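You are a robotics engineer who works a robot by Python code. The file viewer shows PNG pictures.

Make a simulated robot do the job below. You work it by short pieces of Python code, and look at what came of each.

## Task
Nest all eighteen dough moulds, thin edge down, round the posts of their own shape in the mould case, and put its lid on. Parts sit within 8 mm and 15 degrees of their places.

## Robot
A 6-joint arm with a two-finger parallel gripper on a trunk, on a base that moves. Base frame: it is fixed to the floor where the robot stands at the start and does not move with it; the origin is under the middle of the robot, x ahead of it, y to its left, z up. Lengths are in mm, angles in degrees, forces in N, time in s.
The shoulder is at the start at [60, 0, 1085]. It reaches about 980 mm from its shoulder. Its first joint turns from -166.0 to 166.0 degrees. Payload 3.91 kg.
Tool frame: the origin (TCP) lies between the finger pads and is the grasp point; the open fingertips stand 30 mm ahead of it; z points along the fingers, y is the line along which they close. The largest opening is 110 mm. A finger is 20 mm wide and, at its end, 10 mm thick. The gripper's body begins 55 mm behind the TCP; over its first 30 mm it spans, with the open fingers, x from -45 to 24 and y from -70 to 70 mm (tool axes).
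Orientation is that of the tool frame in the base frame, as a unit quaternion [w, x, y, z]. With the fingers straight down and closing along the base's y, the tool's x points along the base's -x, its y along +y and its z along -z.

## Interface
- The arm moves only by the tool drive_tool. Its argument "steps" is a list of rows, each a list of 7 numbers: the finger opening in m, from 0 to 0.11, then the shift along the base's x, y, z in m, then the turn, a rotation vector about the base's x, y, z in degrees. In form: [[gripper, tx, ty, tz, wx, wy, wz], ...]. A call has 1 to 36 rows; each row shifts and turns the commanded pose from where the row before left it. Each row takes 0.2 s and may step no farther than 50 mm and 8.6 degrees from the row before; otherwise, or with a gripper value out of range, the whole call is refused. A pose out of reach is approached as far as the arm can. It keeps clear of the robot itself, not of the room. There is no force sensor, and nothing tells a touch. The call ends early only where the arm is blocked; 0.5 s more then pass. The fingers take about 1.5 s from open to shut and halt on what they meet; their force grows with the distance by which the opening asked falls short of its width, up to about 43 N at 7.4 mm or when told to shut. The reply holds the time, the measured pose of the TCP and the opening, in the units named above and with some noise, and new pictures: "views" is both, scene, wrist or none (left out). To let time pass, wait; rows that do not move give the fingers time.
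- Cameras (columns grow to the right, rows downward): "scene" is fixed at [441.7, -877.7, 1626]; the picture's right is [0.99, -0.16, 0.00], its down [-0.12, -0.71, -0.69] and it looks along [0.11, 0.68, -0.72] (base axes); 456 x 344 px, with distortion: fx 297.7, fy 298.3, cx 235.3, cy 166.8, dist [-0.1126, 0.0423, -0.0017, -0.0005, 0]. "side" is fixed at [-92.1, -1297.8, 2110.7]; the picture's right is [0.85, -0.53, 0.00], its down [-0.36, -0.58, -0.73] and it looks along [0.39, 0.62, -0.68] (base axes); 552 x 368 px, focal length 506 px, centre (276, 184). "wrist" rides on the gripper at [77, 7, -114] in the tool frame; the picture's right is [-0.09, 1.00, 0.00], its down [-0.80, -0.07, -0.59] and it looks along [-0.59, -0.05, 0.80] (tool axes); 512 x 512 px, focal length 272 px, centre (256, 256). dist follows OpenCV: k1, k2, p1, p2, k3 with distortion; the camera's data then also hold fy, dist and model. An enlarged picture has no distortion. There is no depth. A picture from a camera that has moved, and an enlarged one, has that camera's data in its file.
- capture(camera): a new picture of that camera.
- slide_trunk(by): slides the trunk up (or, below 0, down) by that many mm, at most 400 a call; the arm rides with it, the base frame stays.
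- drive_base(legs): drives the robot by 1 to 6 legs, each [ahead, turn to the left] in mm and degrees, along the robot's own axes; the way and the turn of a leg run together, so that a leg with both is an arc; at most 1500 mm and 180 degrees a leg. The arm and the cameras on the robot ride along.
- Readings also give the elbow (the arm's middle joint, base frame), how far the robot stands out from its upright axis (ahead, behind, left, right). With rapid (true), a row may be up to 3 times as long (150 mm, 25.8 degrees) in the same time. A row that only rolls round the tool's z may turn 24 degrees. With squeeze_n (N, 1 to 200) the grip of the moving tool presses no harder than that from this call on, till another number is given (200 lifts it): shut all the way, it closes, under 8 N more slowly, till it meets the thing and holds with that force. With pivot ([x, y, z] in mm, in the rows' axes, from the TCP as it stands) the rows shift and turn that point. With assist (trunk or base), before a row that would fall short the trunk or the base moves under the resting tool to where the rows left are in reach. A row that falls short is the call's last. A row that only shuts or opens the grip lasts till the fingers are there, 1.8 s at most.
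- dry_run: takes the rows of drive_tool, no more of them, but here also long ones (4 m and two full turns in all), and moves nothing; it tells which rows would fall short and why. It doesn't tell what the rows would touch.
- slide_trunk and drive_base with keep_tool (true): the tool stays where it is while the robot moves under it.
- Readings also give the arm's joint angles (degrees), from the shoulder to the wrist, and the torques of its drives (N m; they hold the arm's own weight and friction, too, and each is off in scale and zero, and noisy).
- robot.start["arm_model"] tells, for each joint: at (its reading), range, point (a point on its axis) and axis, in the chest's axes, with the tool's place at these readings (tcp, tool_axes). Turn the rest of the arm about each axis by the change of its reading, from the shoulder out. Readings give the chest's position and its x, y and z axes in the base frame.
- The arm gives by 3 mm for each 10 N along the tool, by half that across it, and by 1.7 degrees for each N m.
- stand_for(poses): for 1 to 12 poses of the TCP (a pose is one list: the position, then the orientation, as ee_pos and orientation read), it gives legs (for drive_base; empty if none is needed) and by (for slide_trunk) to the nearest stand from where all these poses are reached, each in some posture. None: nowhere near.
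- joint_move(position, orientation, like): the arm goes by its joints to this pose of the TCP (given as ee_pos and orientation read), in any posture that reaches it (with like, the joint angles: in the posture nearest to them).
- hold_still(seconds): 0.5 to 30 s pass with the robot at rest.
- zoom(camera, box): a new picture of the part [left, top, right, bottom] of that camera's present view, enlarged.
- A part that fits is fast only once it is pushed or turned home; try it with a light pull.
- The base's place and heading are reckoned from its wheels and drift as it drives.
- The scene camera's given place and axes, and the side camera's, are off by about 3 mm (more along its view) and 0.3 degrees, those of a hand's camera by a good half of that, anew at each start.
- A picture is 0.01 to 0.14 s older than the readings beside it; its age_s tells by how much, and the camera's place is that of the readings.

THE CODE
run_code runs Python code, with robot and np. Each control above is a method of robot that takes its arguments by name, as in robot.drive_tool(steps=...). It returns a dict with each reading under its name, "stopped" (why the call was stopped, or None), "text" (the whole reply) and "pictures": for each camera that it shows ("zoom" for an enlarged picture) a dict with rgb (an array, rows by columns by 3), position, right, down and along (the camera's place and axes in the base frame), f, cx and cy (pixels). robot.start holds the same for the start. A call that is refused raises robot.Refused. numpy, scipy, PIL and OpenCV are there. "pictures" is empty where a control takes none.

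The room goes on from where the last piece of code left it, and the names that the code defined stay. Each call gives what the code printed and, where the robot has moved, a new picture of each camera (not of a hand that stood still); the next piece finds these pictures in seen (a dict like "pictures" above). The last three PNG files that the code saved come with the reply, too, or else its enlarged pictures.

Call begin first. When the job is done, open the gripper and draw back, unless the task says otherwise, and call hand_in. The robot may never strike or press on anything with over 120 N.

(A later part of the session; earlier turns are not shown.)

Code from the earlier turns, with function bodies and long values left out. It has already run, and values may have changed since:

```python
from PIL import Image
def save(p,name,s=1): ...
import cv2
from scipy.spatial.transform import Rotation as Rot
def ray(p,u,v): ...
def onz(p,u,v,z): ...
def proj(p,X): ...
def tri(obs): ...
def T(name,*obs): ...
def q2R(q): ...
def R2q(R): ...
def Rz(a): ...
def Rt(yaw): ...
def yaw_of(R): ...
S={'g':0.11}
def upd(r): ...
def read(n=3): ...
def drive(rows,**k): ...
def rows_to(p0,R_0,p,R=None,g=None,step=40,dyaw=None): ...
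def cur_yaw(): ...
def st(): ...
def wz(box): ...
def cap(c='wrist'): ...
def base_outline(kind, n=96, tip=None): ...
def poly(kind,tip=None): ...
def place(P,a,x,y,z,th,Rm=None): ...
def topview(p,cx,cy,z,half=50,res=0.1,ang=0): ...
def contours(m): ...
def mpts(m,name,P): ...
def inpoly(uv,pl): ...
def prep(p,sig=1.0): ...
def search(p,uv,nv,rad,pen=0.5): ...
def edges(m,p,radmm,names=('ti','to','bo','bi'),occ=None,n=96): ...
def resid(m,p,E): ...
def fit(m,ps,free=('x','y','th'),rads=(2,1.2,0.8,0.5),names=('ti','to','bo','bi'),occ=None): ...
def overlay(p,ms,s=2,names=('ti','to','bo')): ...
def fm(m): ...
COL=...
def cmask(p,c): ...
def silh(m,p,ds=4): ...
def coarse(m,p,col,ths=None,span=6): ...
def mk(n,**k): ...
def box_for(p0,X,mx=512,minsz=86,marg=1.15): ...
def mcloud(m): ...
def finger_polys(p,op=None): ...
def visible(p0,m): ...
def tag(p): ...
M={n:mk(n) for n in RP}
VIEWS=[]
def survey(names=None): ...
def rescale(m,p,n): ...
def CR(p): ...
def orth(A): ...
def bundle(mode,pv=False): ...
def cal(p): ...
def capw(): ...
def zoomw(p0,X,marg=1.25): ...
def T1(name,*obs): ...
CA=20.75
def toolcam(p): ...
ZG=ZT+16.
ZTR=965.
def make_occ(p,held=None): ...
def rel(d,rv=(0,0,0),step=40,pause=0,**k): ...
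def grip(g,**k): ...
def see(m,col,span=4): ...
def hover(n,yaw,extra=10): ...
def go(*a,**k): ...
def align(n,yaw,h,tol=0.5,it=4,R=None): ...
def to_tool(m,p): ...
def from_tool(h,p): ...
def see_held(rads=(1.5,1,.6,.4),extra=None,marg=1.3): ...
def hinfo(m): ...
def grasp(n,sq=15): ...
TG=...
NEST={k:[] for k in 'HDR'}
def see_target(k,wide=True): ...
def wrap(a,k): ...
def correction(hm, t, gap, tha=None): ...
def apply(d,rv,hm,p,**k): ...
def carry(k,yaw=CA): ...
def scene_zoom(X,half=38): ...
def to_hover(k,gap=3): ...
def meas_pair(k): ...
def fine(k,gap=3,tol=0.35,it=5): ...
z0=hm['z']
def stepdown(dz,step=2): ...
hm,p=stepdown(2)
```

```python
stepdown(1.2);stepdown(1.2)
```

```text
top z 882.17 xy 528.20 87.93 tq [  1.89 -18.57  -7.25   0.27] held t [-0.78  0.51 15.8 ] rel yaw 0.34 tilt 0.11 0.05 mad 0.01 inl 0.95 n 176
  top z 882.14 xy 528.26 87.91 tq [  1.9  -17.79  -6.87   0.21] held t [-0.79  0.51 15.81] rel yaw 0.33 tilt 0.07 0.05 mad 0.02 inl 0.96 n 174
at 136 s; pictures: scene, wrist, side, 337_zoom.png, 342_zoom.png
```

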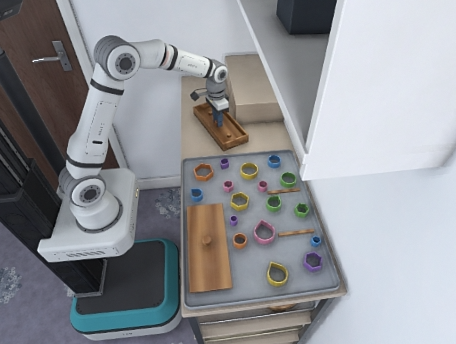

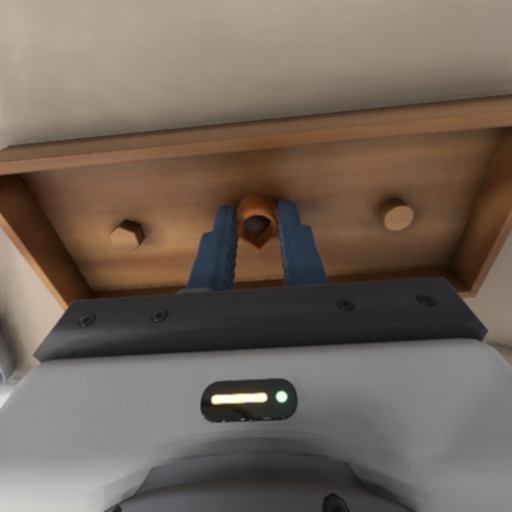

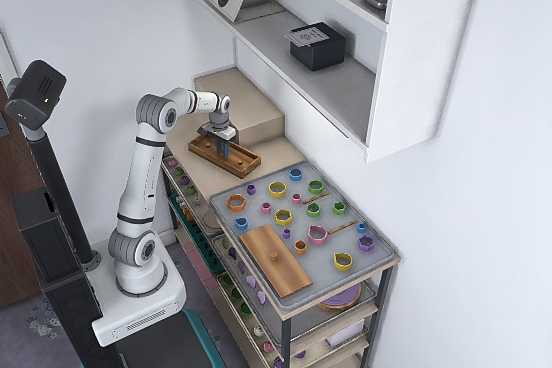

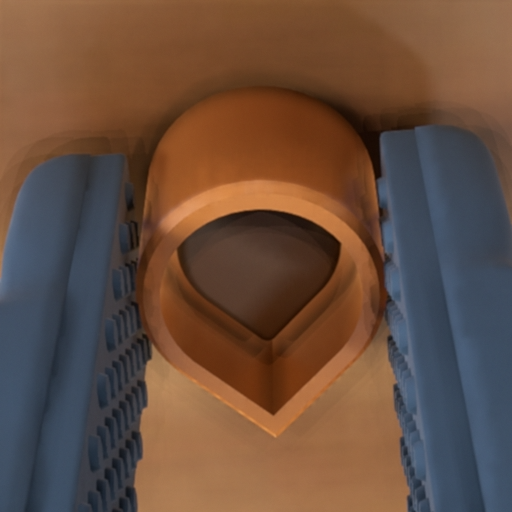

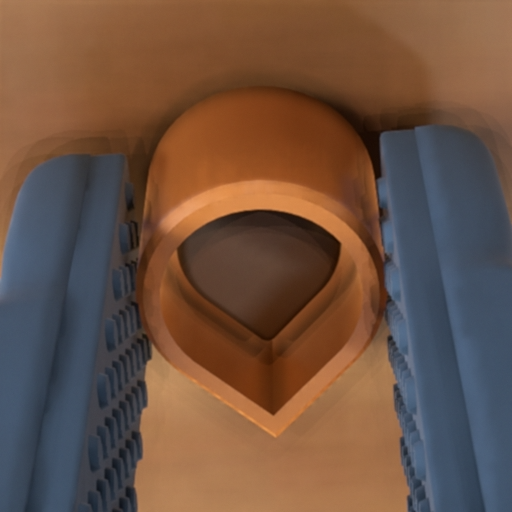

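```python
ZN=882.3;ZF=ZN-22
def release(n):
    k=n[0];hm,p=S['hv'];grip((2*hm['a']+8)/1000);read(1);S['held']=None
    rel([0,0,22],step=8);rel([0,0,20]);read(1)
    m={'k':k,'a':hm['a'],'x':hm['x'],'y':hm['y'],'z':ZN,'th':hm['th']}
    p0=capw();p=zoomw(p0,mcloud(m),1.3);oc=make_occ(p)
    m=fit(m,[p],free=('x','y','th'),names=('ti','to','bo'),rads=(1,.6,.4),occ=oc);m=fit(m,[p],free=('x','y','z','th'),names=('ti','to','bo'),rads=(.6,.4),occ=oc)
    print(' placed',n,fm(m));TG[k]={**m,'z':ZN};NEST[k].append((n,m));S['last']=(m,p);return m,p
rel([0,0,1]);m,p=release('D1');Image.fromarray(overlay(p,[m])).save('a.png')
```

```text
placed D1 k=D a=12.03 x=529.24 y=88.23 z=879.04 th=20.59 mad=0.11 inl=0.63 n=120
at 140 s; pictures: scene, wrist, side, a.png
```

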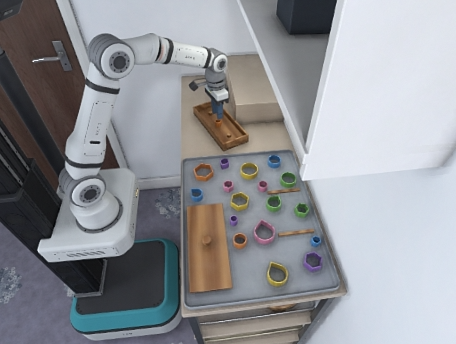

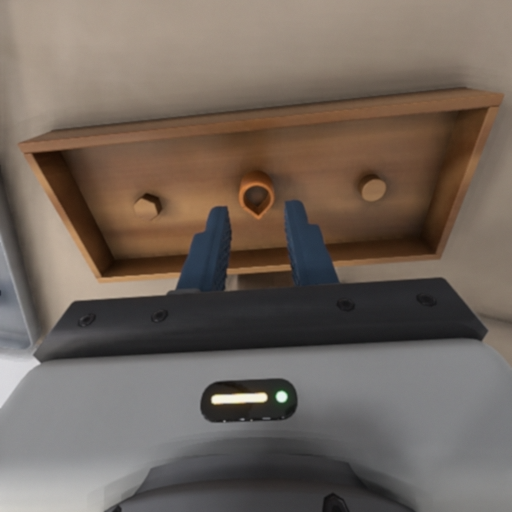

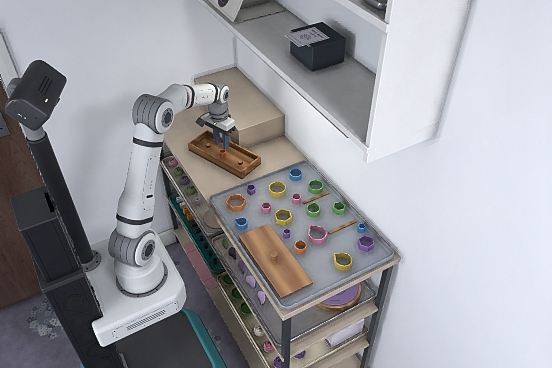

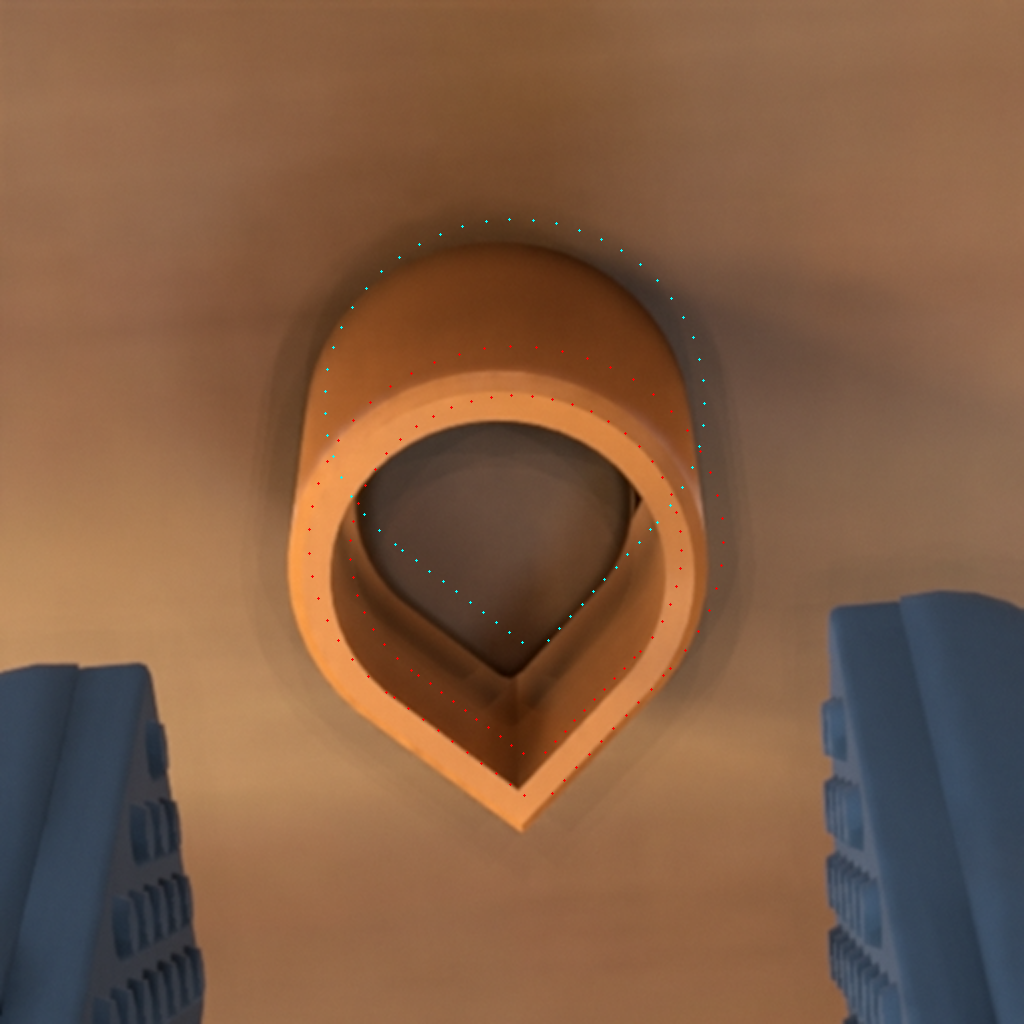

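```python
def grid(m,p,names,occ,span=3.5,st=0.2,cap=14):
    im=prep(p);gx=np.gradient(im,axis=1);gy=np.gradient(im,axis=0)
    P,N=base_outline(m['k'],96);Tn=np.c_[-N[:,1],N[:,0]];Xs=[];NV=[]
    for nm in names:
        X=mpts(m,nm,P);uv=proj(p,X);t=proj(p,mpts(m,nm,P+1e-3*Tn))-uv;t/=np.linalg.norm(t,axis=1)[:,None];nv=np.c_[t[:,1],-t[:,0]]
        n3=mpts(m,nm,P+1e-3*N)-X;n3/=np.linalg.norm(n3,axis=1)[:,None];v=p['position']-X;face=(n3*v).sum(1)/np.abs(v[:,2])
        vis={'ti':face<9,'to':face<0,'bo':face>0.1}[nm]&~occ(X,uv,nm);Xs.append(X[vis]);NV.append(nv[vis])
    X=np.vstack(Xs);nv=np.vstack(NV);g=np.arange(-span,span+.01,st);D=np.array([[a,b,0] for a in g for b in g])
    uv=proj(p,X[None]+D[:,None])-0.5;H,W=im.shape[:2];u=np.round(uv[...,0]).astype(int).clip(0,W-1);v=np.round(uv[...,1]).astype(int).clip(0,H-1)
    sc=np.linalg.norm(gx[v,u]*nv[None,:,:1]+gy[v,u]*nv[None,:,1:],axis=-1);sc=np.minimum(sc,cap).mean(1)*(1-0.1*(np.linalg.norm(D,axis=1)/span)**2)
    d=D[np.argmax(sc)];return {**m,'x':m['x']+d[0],'y':m['y']+d[1]}
def find(t,p,oc,names,span=3.5,free=('x','y','z','th')):
    m=grid(t,p,names,oc,span);m=fit(m,[p],free=[f for f in free if f!='z'],names=names,rads=(.7,.5),occ=oc)
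    return fit(m,[p],free=free,names=names,rads=(.5,.4),occ=oc)
def see_target(k):
    t=dict(TG[k]);p0=capw();hm=from_tool(S['held'],p0) if S.get('held') else None
    p=zoomw(p0,mcloud(t),1.3);oc=make_occ(p,hm)
    return (find(t,p,oc,('ti',),free=('x','y','th')) if t.get('post') else find(t,p,oc,('ti','to','bo'))),p
def meas_pair(k):
    hm,p=see_held(rads=(.6,),extra=mcloud(TG[k]),marg=1.2);t=dict(TG[k]);oc=make_occ(p,hm)
    if t.get('post'): best=find(t,p,oc,('to',),2.,('x','y'))
    else: best=find(t,p,oc,('ti','to','bo'),2.2,('x','y'))
    S['hv']=(hm,p);S['tv']=(best,p);return hm,best,p
def release(n):
    k=n[0];hm,p=S['hv'];grip((2*hm['a']+8)/1000);read(1);S['held']=None
    rel([0,0,22],step=8);rel([0,0,20]);read(1)
    TG[k]={'k':k,'a':hm['a'],'x':hm['x'],'y':hm['y'],'z':ZN,'th':hm['th']}
    m,p=see_target(k);print(' placed',n,fm(m));TG[k]={**m,'z':ZN};NEST[k].append((n,m));S['last']=(m,p);return m,p
TG['D'].update(x=528.3,y=87.5);m,p=see_target('D');print(fm(m));TG['D']={**m,'z':ZN};NEST['D']=[('D1',m)]
Image.fromarray(overlay(p,[m])).save('a.png')
```

```text
k=D a=12.03 x=529.91 y=87.33 z=881.72 th=20.65 mad=0.01 inl=1.00 n=183
at 140 s; pictures: a.png
```

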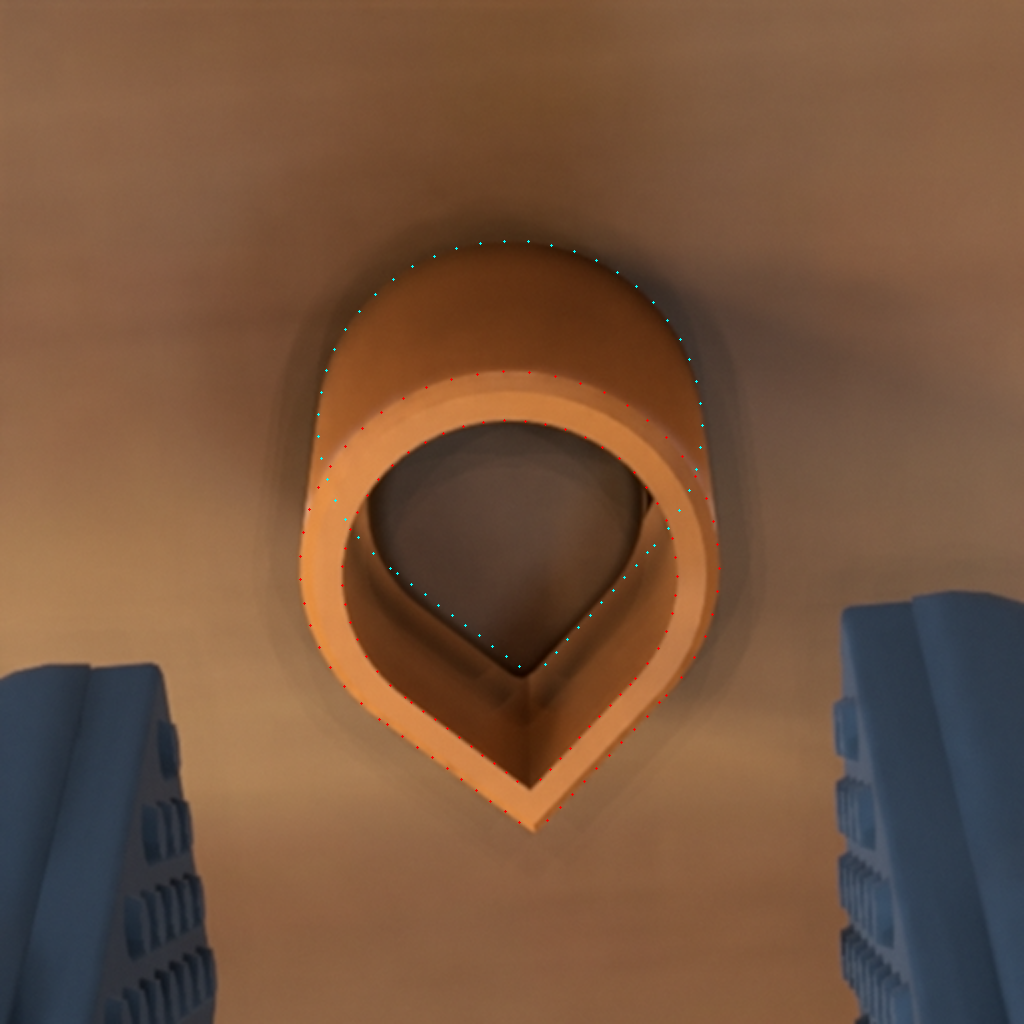

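```python
def align(n,yaw,h,tol=0.7,it=4,R=None):
    for i in range(it):
        mm,p=S['seen'];Rw=Rt(yaw) if R is None else R
        d=np.array([mm['x'],mm['y'],mm['z']+h])-p['tp']-Rw@np.array([-0.5,0.5,0])
        rv=Rot.from_matrix(Rw@p['tR'].T).as_rotvec(degrees=True)
        if np.linalg.norm(d[:2])<tol and np.abs(rv).max()<0.5: break
        rel(d,rv);read(1);S['seen']=see(mm,COL[n],2)
    print('  aligned',i,d,rv);assert np.linalg.norm(d[:2])<1.5
def pick(n,yaw,extra=10):
    if S['p'][2]<ZTR-10: go([S['p'][0],S['p'][1],ZTR])
    if S['p'][1]>-100: go([530,-120,ZTR],g=(2*M[n]['a']+extra)/1000)
    mm,p=hover(n,yaw,extra);assert mm['inl']>0.8
    align(n,yaw,41);m,p=grasp(n);assert abs(S['r']['opening']-2*m['a'])<2 and m['inl']>0.8
def approach(n,yaw=CA):
    k=n[0];t,p=carry(k,yaw);assert t['inl']>0.7
    to_hover(k);ok=fine(k,tol=0.55);Image.fromarray(overlay(S['tv'][1],[S['tv'][0]])).save('a.png');print('fine ok',ok);return ok
pick('D2',M['D2']['th']-360);approach('D2')
```

```text
D2 k=D a=15.64 x=525.05 y=-139.15 z=876.21 th=234.72 mad=0.01 inl=0.98 n=188
 off [ -0.54  -2.11 -41.11] yaw -125.31775521587231 tilt [-0.01  0.17]
  aligned 3 [ 0.33  0.36 -0.48] [-0.2   0.04 -0.04]
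  before shut [-0.94  0.9  15.59]
  opening 31.0 of 31.3
  held t [-1.17  0.52 15.34] rel yaw -0.04 tilt -0.24 0.24 mad 0.02 inl 1.00 n 214
 target k=D a=12.03 x=528.48 y=86.76 z=882.52 th=20.47 mad=0.02 inl=0.89 n=181
 held t [-1.14  0.52 15.16] rel yaw 0.02 tilt 0.02 -0.10 mad 0.02 inl 0.99 n 217
 to hover [-33.37 -12.14 -16.62] [-0.02  0.1  -0.17]
 by readings [-0.85 -1.41  0.76] [-0.18  0.28 -0.33]
 fine d [-0.69 -0.11  0.77] rv [-0.17  0.29 -0.33] tgt dev 0.16 1.31 n 101 inl 0.76
 fine d [ 0.26 -0.35  0.83] rv [-0.15  0.24 -0.28] tgt dev 1.01 1.71 n 105 inl 0.81
fine ok True
at 170 s; pictures: scene, wrist, side, a.png
```

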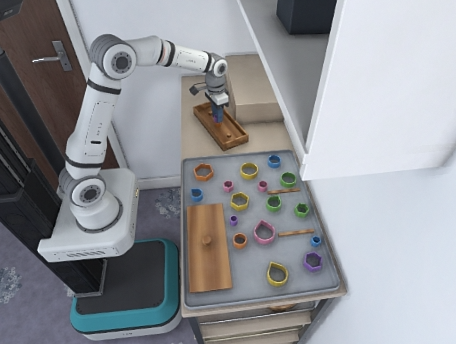

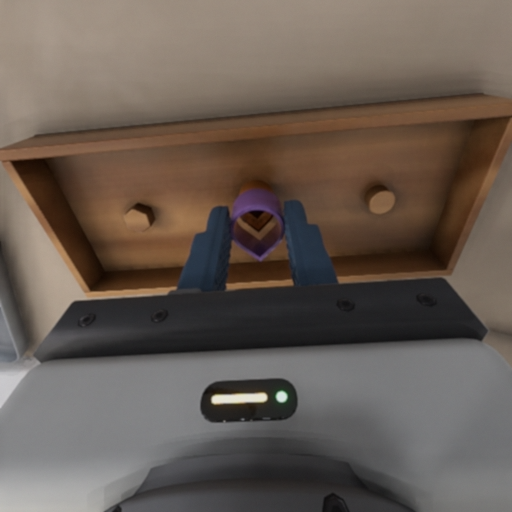

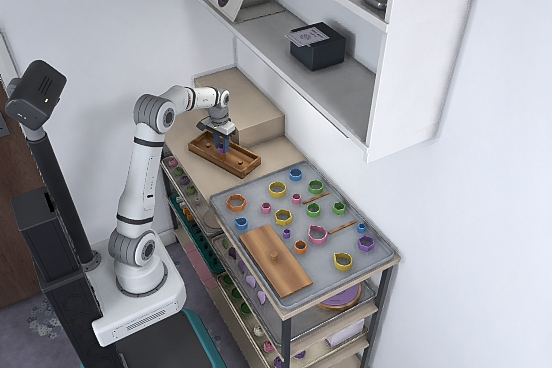

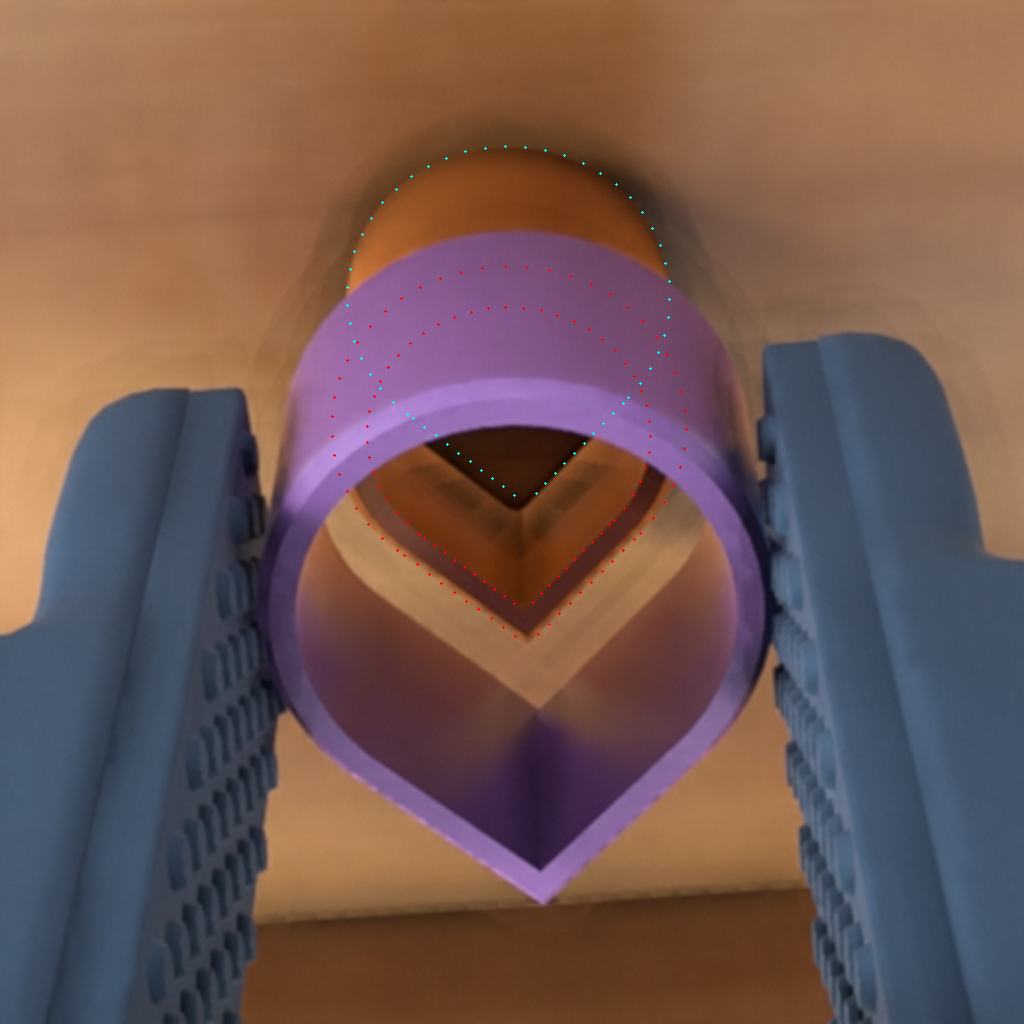

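```python
def lower(n):
    hm,p=S['hv'];h0=S['held']['t'].copy()
    def step(dz,st=2.5,look=True):
        rel([0,0,-dz],step=st);read(2)
        if look: hm,p=see_held(rads=(1,.6));S['hv']=(hm,p)
        else: p=capw();hm=from_tool(S['held'],p);S['hv']=(hm,p)
        return hm
    hm=step(1.5,look=False);b=S['tq'].copy()
    def chk(hm):
        dq=S['tq']-b;print('  z %.1f xy %.1f %.1f dq %s slip %s tilt %.1f %.1f'%(hm['z'],hm['x'],hm['y'],dq[[0,1,3]],S['held']['t']-h0,hm['rx'],hm['ry']));return dq
    for zt in ([ZN+17.5,ZN+9,ZN+2] if hm['z']>ZN+18 else [ZN+5,ZN+2]):
        hm=step(hm['z']-zt);dq=chk(hm)
        if dq[3]>1.0 or dq[1]>1.6 or np.abs(S['held']['t']-h0).max()>1.2 or max(abs(hm['rx']),abs(hm['ry']))>2: print('RESISTANCE');return False
    b=S['tq'].copy()
    for i in range(6):
        hm=step(1.0,look=False);dq=chk(hm)
        if dq[3]>0.45 and dq[1]>0.3: break
    if abs(hm['z']-ZN)>1.8: print('height odd');return False
    return True
def finish(n):
    if lower(n):
        m,p=release(n);Image.fromarray(overlay(p,[m])).save('b.png');return True
    return False
finish('D2')
```

```text
z 899.3 xy 528.3 87.8 dq [-0.01 -0.3   0.17] slip [ 0.01 -0.02 -0.05] tilt 0.2 -0.0
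  z 891.2 xy 527.9 89.7 dq [-0.09 -0.3   0.04] slip [-0.01 -0.01  0.  ] tilt 0.2 -0.0
  z 885.1 xy 527.6 87.8 dq [-0.02 -0.34  0.17] slip [-0.11 -0.01  0.14] tilt -0.0 0.1
  z 883.9 xy 527.2 87.7 dq [-0.01  0.05 -0.05] slip [-0.11 -0.01  0.14] tilt 0.0 0.0
  z 882.9 xy 526.5 88.5 dq [-0.09 -0.03  0.03] slip [-0.11 -0.01  0.14] tilt -0.1 0.1
  z 882.5 xy 526.6 88.6 dq [0.01 0.11 0.12] slip [-0.11 -0.01  0.14] tilt -0.2 0.1
  z 882.5 xy 526.7 88.6 dq [-0.15  1.66  0.81] slip [-0.11 -0.01  0.14] tilt -0.2 0.1
 placed D2 k=D a=15.64 x=527.79 y=87.69 z=881.80 th=20.65 mad=0.02 inl=0.95 n=188
at 187 s; pictures: scene, wrist, side, b.png
```

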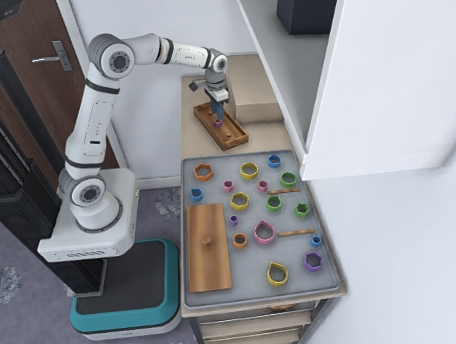

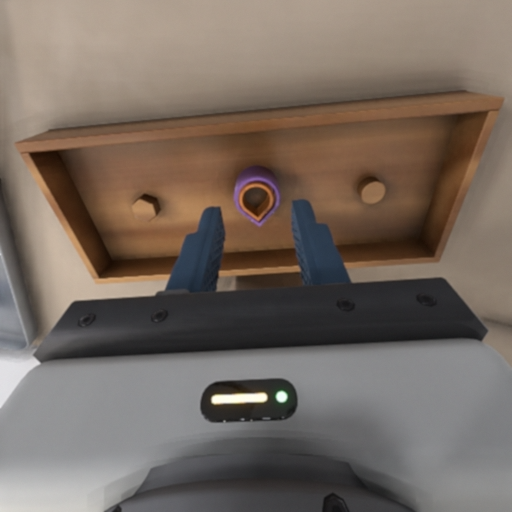

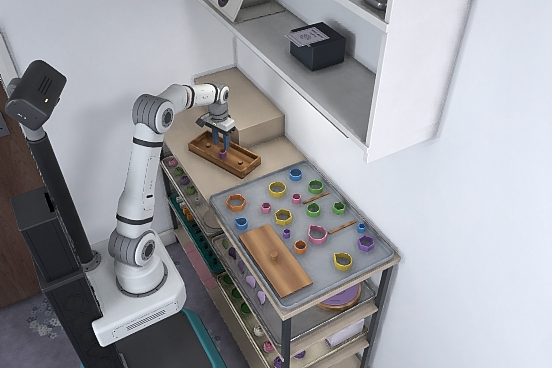

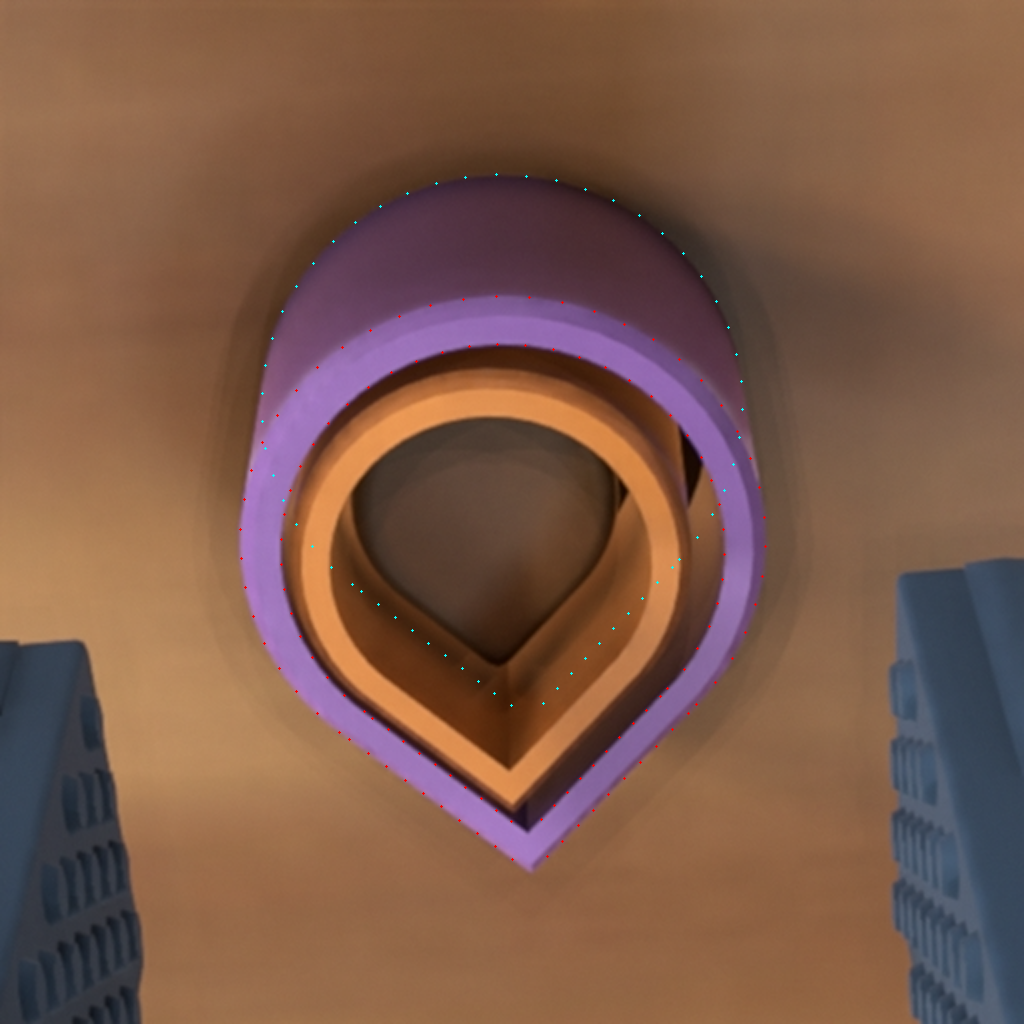

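```python
def make_occ(p,held=None):
    o=p['tR'].T@(p['position']-p['tp']);op=p['op']
    def occ(X,uv,nm):
        Xt=(X-p['tp'])@p['tR'];d=Xt-o;hit=np.zeros(len(X),bool)
        for lo,hi in [([-12,op/2+0.2,-60],[11.5,op/2+17,31]),([-12,-op/2-17,-60],[11.5,-op/2+0.8,31]),([-46,-75,-90],[26,75,-53])]:
            with np.errstate(all='ignore'): t1=(np.array(lo)-o)/d;t2=(np.array(hi)-o)/d
            tn=np.minimum(t1,t2).max(1);tf=np.maximum(t1,t2).min(1);hit|=(tn<tf)&(tn<1)&(tf>0)
        if held is not None:
            PL=poly(held['k']);sc=p['f']/np.linalg.norm(X.mean(0)-p['position'])
            hull=cv2.convexHull(proj(p,mcloud(held)).astype('f4'))[:,0]
            out=inpoly(uv,hull)<-0.7*sc
            hole=(inpoly(uv,proj(p,mpts(held,'ti',PL)))>0.7*sc)&((inpoly(uv,proj(p,mpts(held,'bi',PL)))>0.7*sc)|(X[:,2]>held['z']-22))
            hit|=~(out|hole)
        return hit
    return occ
def lower(n):
    k=n[0];hm,p=S['hv'];h0=S['held']['t'].copy();S['c']=np.zeros(2)
    def step(dz,st=2.5,look=True):
        rel([*S['c'],-dz],step=st);read(2);S['c']=np.zeros(2)
        if look:
            try:
                hm,t,p=meas_pair(k);e=np.array([t['x']-hm['x'],t['y']-hm['y']]);print('   err',e,t['n'],round(t['inl'],2),end='')
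                if t['inl']>0.7 and t['n']>20 and 0.3<np.linalg.norm(e)<1.8: S['c']=0.7*e
            except Exception as ex:
                hm,p=see_held(rads=(1,.6));S['hv']=(hm,p)
        else: p=capw();hm=from_tool(S['held'],p);S['hv']=(hm,p)
        return hm
    hm=step(1.5,look=False);b=S['tq'].copy()
    def chk(hm):
        dq=S['tq']-b;print('  z %.1f xy %.1f %.1f dq %s slip %s tilt %.1f %.1f'%(hm['z'],hm['x'],hm['y'],dq[[0,1,3]],S['held']['t']-h0,hm['rx'],hm['ry']));return dq
    for zt in ([ZN+17.5,ZN+9,ZN+2] if hm['z']>ZN+18 else [ZN+5,ZN+2]):
        hm=step(hm['z']-zt);dq=chk(hm)
        if dq[3]>1.0 or dq[1]>1.6 or np.abs(S['held']['t']-h0).max()>1.2 or max(abs(hm['rx']),abs(hm['ry']))>2:
            if hm['z']<ZN+1.2: print('on floor');return True
            print('RESISTANCE');return False
    b=S['tq'].copy()
    for i in range(6):
        hm=step(1.2,look=False);dq=chk(hm)
        if dq[3]>0.45 and dq[1]>0.3: break
    if abs(hm['z']-ZN)>1.8: print('height odd');return False
    return True
def footprint(p,m,yaw,extra,z=862,half=70):
    im=topview(p,m['x'],m['y'],z,half,half/400);R=Rz(yaw)[:2,:2]
    for sg in(-1,1):
        y0=m['a']+extra/2;Q=np.array([[-10,y0],[10,y0],[10,y0+10],[-10,y0+10]])*[1,sg]@R.T
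        cv2.polylines(im,[np.round(np.c_[400+Q[:,0]*400/half,400-Q[:,1]*400/half]).astype('i4')],True,(255,0,0),1)
    return im
a=footprint(VIEWS[6]['p0'],M['D3'],M['D3']['th'],8);b=footprint(VIEWS[0]['p0'],M['D6'],M['D6']['th'],8)
c=footprint(VIEWS[4]['p0'],M['D4'],M['D4']['th'],8);d=footprint(VIEWS[2]['p0'],M['D5'],M['D5']['th'],8)
Image.fromarray(np.vstack([np.hstack([a,b]),np.hstack([c,d])])).save('a.png')
```

```text
at 187 s; pictures: a.png
```

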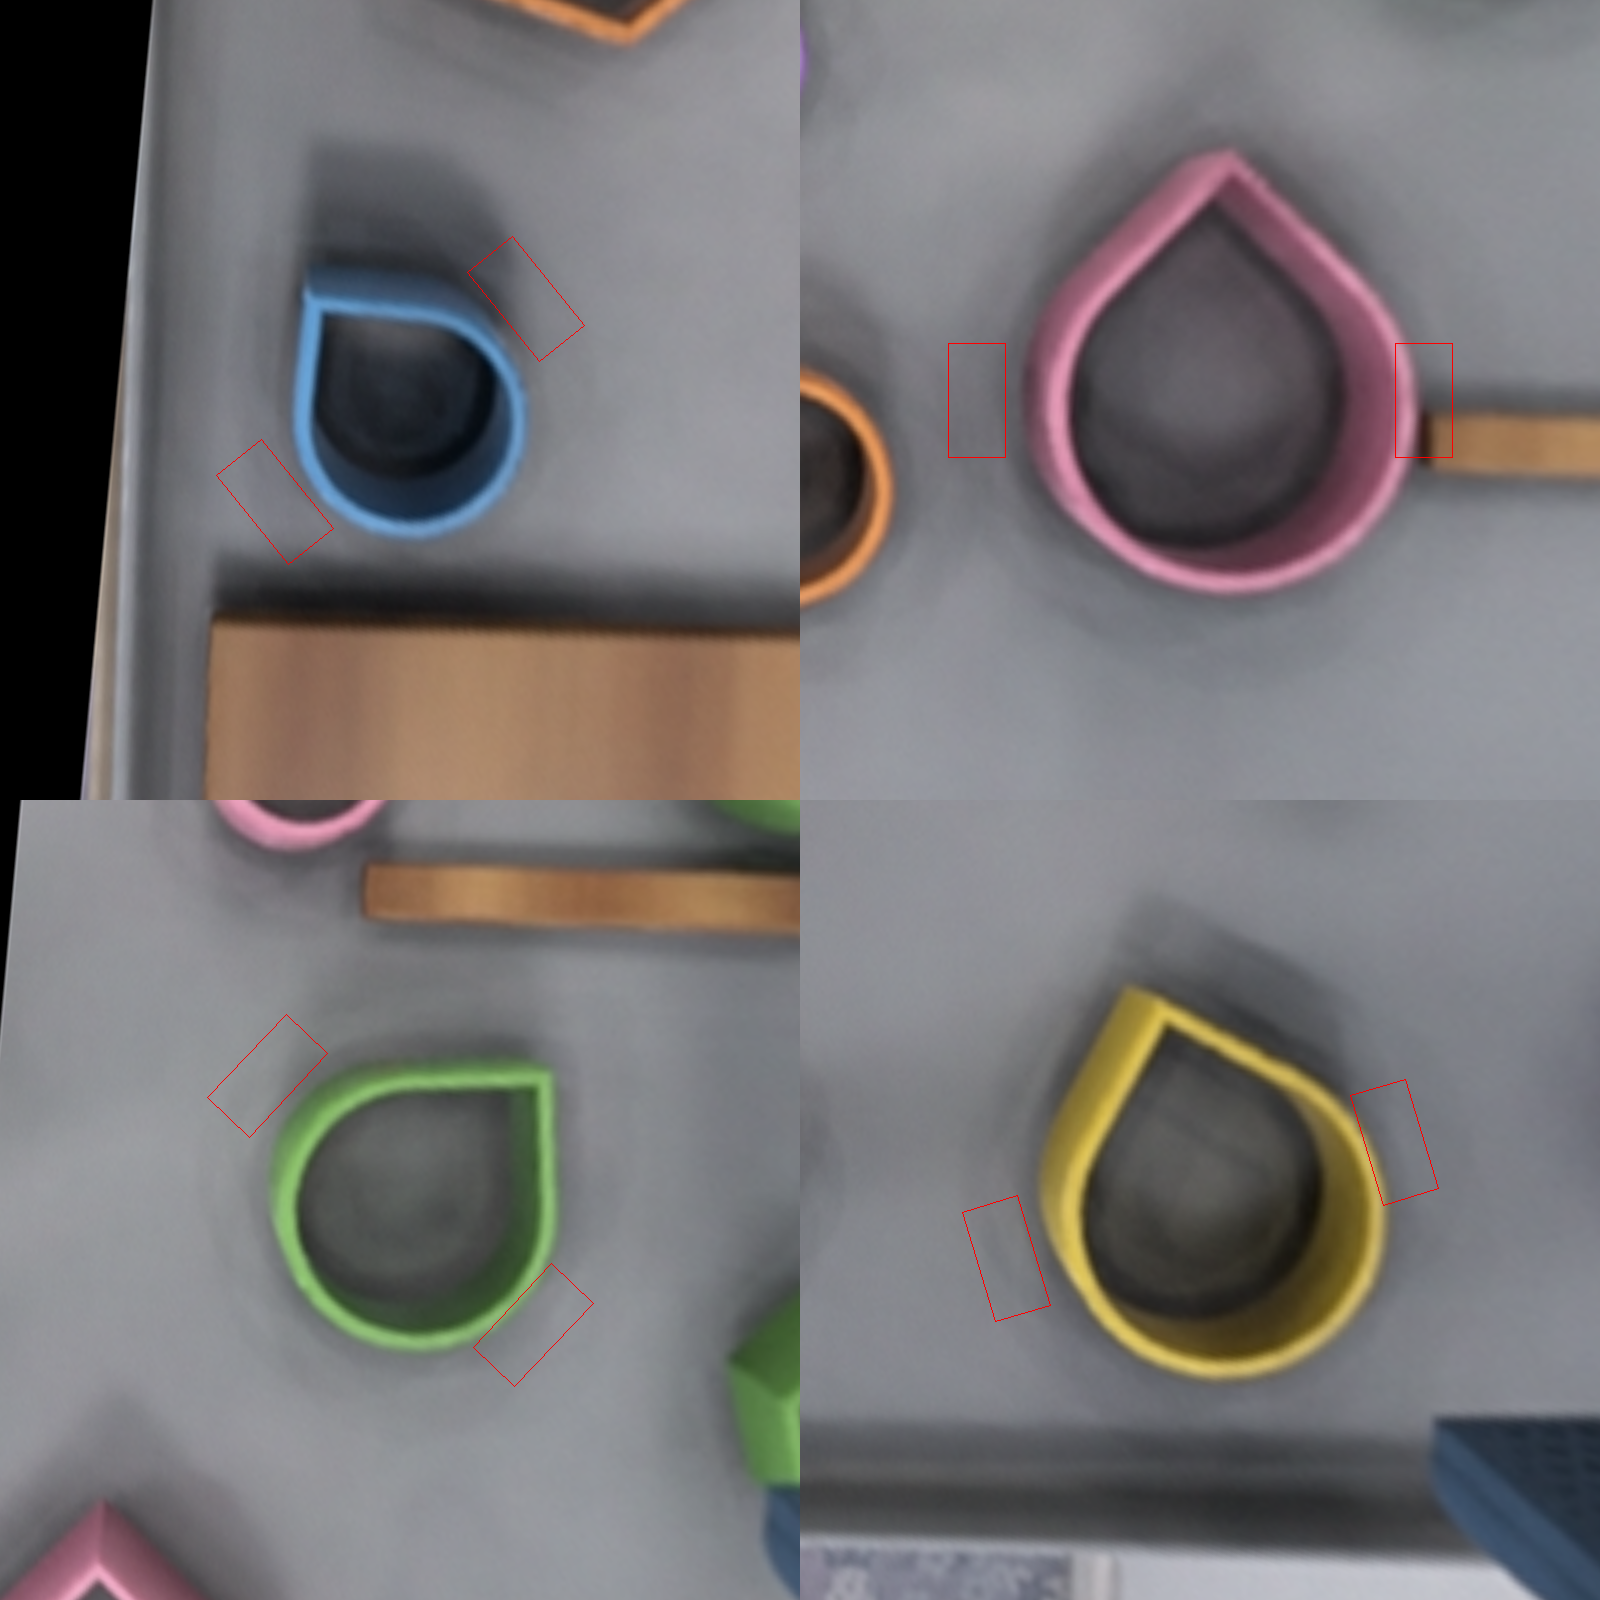

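```python
def grasp(n,sq=15):
    mm,p=S['seen'];rel([0,0,mm['z']+S.get('gh',16)-p['tp'][2]],step=9);read(1)
    mm,p=see(mm,COL[n],2);S['held']=to_tool(mm,p);print('  before shut',S['held']['t'])
    grip(0,squeeze_n=sq);read(1);print('  opening',S['r']['opening'],'of',round(2*mm['a'],1))
    rel([0,0,12],step=6);rel([0,0,ZTR-ZG-12]);read(1)
    m,p=see_held();print('  '+hinfo(m));return m,p
pick('D3',M['D3']['th'],8)
if approach('D3'): finish('D3')
```

```text
D3 k=D a=19.25 x=416.69 y=-265.18 z=875.82 th=129.12 mad=0.02 inl=0.99 n=187
 off [ -0.43  -0.43 -41.49] yaw 128.8083845382235 tilt [0.2  0.07]
  aligned 0 [ 0.28 -0.5  -0.49] [-0.07  0.2   0.11]
  before shut [-0.12  0.9  15.85]
  opening 37.8 of 38.5
  held t [ 0.17  0.57 15.45] rel yaw 0.02 tilt 0.23 0.23 mad 0.02 inl 0.96 n 219
 target k=D a=15.64 x=527.19 y=88.11 z=882.14 th=20.73 mad=0.02 inl=0.91 n=178
 held t [ 0.13  0.54 15.36] rel yaw -0.02 tilt -0.05 -0.35 mad 0.02 inl 0.99 n 216
 to hover [-38.04 -13.68 -16.23] [ 0.05  0.35 -0.06]
 by readings [-1.63 -0.69 -1.09] [-0.19  0.05 -0.15]
 fine d [-1.21 -0.02 -1.11] rv [-0.19  0.05 -0.17] tgt dev 0.42 0.67 n 120 inl 0.74
 fine d [-0.5  -0.37 -0.46] rv [-0.07  0.12 -0.06] tgt dev -0.97 0.57 n 121 inl 0.72
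 fine d [ 0.77 -0.51 -1.1 ] rv [-0.12  0.06 -0.05] tgt dev 0.49 -0.12 n 131 inl 0.76
 fine d [-0.55  0.53  0.11] rv [-0.13  0.22 -0.09] tgt dev 0.55 0.03 n 121 inl 0.78
 fine d [0.43 0.3  0.06] rv [-0.07  0.14 -0.08] tgt dev -0.01 0.48 n 130 inl 0.86
fine ok True
   err [-0.21  0.08] 134 0.97  z 900.0 xy 527.6 88.3 dq [-0.1  -0.32 -0.09] slip [ 0.    0.01 -0.01] tilt 0.2 -0.2
   err [-0.23 -0.35] 129 0.98  z 890.8 xy 527.1 88.9 dq [-0.03 -0.38  0.01] slip [-0.    0.01 -0.03] tilt 0.2 0.1
   err [0.53 0.59] 155 0.86  z 884.3 xy 526.9 88.3 dq [ 0.08 -0.31  0.13] slip [-0.04 -0.01  0.06] tilt 0.1 0.1
  z 882.2 xy 526.9 87.9 dq [-0.13 -0.29  0.05] slip [-0.04 -0.01  0.06] tilt 0.1 0.1
  z 882.5 xy 527.2 88.9 dq [-0.11  0.05 -0.04] slip [-0.04 -0.01  0.06] tilt 0.1 0.1
  z 882.4 xy 527.2 88.9 dq [-0.04  1.39  0.77] slip [-0.04 -0.01  0.06] tilt 0.0 0.1
 placed D3 k=D a=19.25 x=526.62 y=89.79 z=881.95 th=20.33 mad=0.02 inl=0.96 n=185
at 230 s; pictures: scene, wrist, side, a.png, b.png
```

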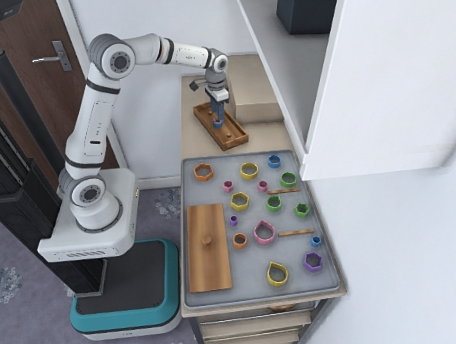

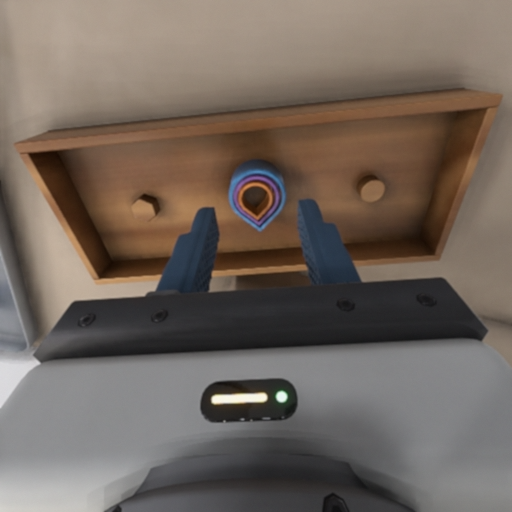

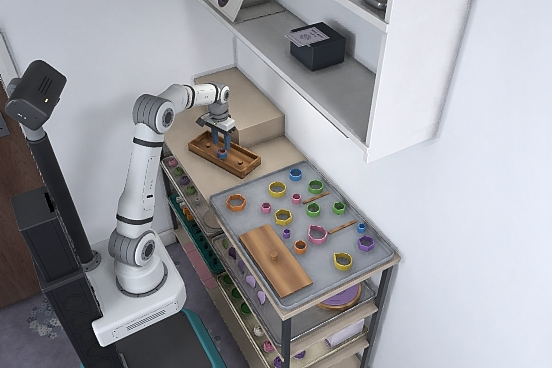

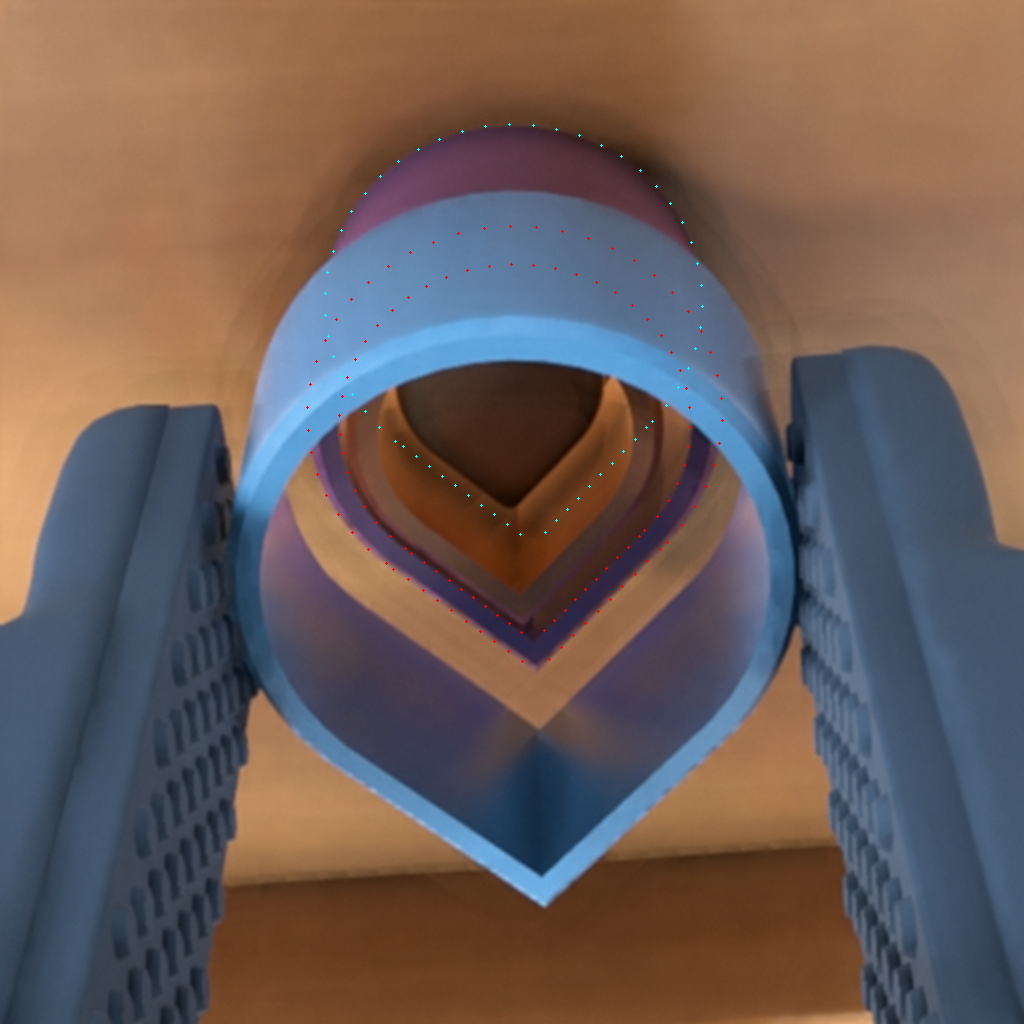

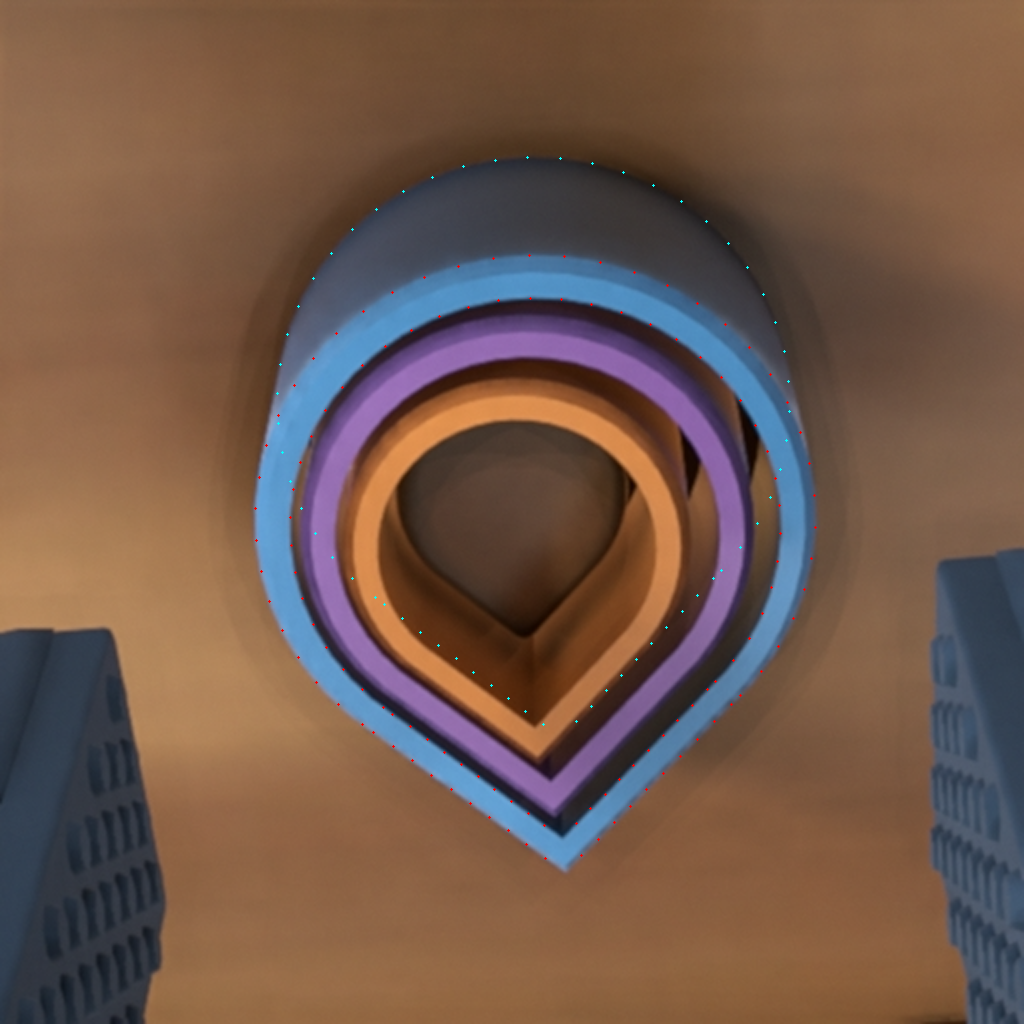

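```python
def carry(k,yaw=CA):
    t=TG[k];a=S['held']['a'];off=np.array([np.cos(np.radians(yaw)),np.sin(np.radians(yaw))])*(22 if k=='D' else 27)
    if S['p'][1]<-100: go([530,-120,ZTR],yaw)
    go([t['x']+off[0],t['y']+off[1],ZTR],yaw);go([t['x']+off[0],t['y']+off[1],940],yaw)
    hm,ph=see_held();t,p=see_target(k);print(' target',fm(t));print(' '+hinfo(hm));S['tv']=(t,p);S['hv']=(hm,ph)
    return t,p
def fine(k,gap=3,tol=0.35,it=6):
    for i in range(it):
        hm,t,p=meas_pair(k);d,rv=correction(hm,t,gap)
        print(' fine d',d,'rv',rv,'tgt dev %.2f %.2f'%(t['x']-TG[k]['x'],t['y']-TG[k]['y']),'n',t['n'],'inl %.2f'%t['inl'])
        if np.linalg.norm(d[:2])>3.5 or t['inl']<0.55: return False
        if np.linalg.norm(d[:2])<tol and np.abs(rv).max()<0.6: return True
        if i==it-1: return np.linalg.norm(d[:2])<0.8
        apply(d*[.75,.75,0],rv*(np.abs(rv).max()>0.5),hm,p)
pick('D4',M['D4']['th'],8)
if approach('D4'): finish('D4')
```

```text
D4 k=D a=22.86 x=654.84 y=-338.74 z=875.51 th=46.77 mad=0.03 inl=0.97 n=186
 off [ -1.49  -0.61 -42.24] yaw 47.20535126283511 tilt [-0.01 -0.34]
  aligned 1 [-0.1  -0.09 -0.78] [-0.24  0.08  0.11]
  before shut [-0.49 -0.09 15.45]
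  opening 45.4 of 45.7
  held t [-0.29  0.54 15.19] rel yaw 0.02 tilt 0.20 -0.25 mad 0.03 inl 0.97 n 221
 target k=D a=19.25 x=527.19 y=87.41 z=882.11 th=20.18 mad=0.02 inl=0.92 n=121
 held t [-0.3   0.55 15.02] rel yaw -0.03 tilt -0.26 0.21 mad 0.03 inl 0.93 n 222
 to hover [-20.56 -10.25 -16.97] [ 0.26 -0.21 -0.65]
 by readings [-0.05 -1.59 -0.27] [-0.4  -0.03 -0.24]
 fine d [ 0.09 -0.37 -0.29] rv [-0.4  -0.04 -0.23] tgt dev 0.12 1.21 n 129 inl 0.74
fine ok True
   err [1.07 0.14] 140 0.96  z 900.2 xy 526.7 88.6 dq [0.17 0.24 0.09] slip [ 0.03  0.04 -0.08] tilt -0.0 0.2
   err [-1.35 -0.17] 130 0.86  z 890.2 xy 528.2 89.1 dq [-0.02 -0.01  0.27] slip [ 0.01  0.02 -0.06] tilt 0.1 0.3
   err [-1.08 -0.64] 138 0.75  z 884.5 xy 526.6 89.1 dq [ 0.05 -0.16  0.25] slip [-0.02  0.02  0.  ] tilt 0.1 0.1
  z 883.6 xy 525.8 89.2 dq [-0.14  0.01 -0.07] slip [-0.02  0.02  0.  ] tilt 0.3 0.3
  z 883.1 xy 526.1 90.3 dq [0.03 0.06 0.11] slip [-0.02  0.02  0.  ] tilt 0.1 0.3
  z 882.0 xy 526.0 89.0 dq [-0.31  1.09  0.18] slip [-0.02  0.02  0.  ] tilt 0.1 0.2
  z 882.3 xy 525.9 89.3 dq [-0.57  1.55  1.58] slip [-0.02  0.02  0.  ] tilt 0.1 0.2
 placed D4 k=D a=22.86 x=526.01 y=89.53 z=882.38 th=20.54 mad=0.03 inl=0.91 n=182
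at 270 s; pictures: scene, wrist, side, a.png, b.png
```

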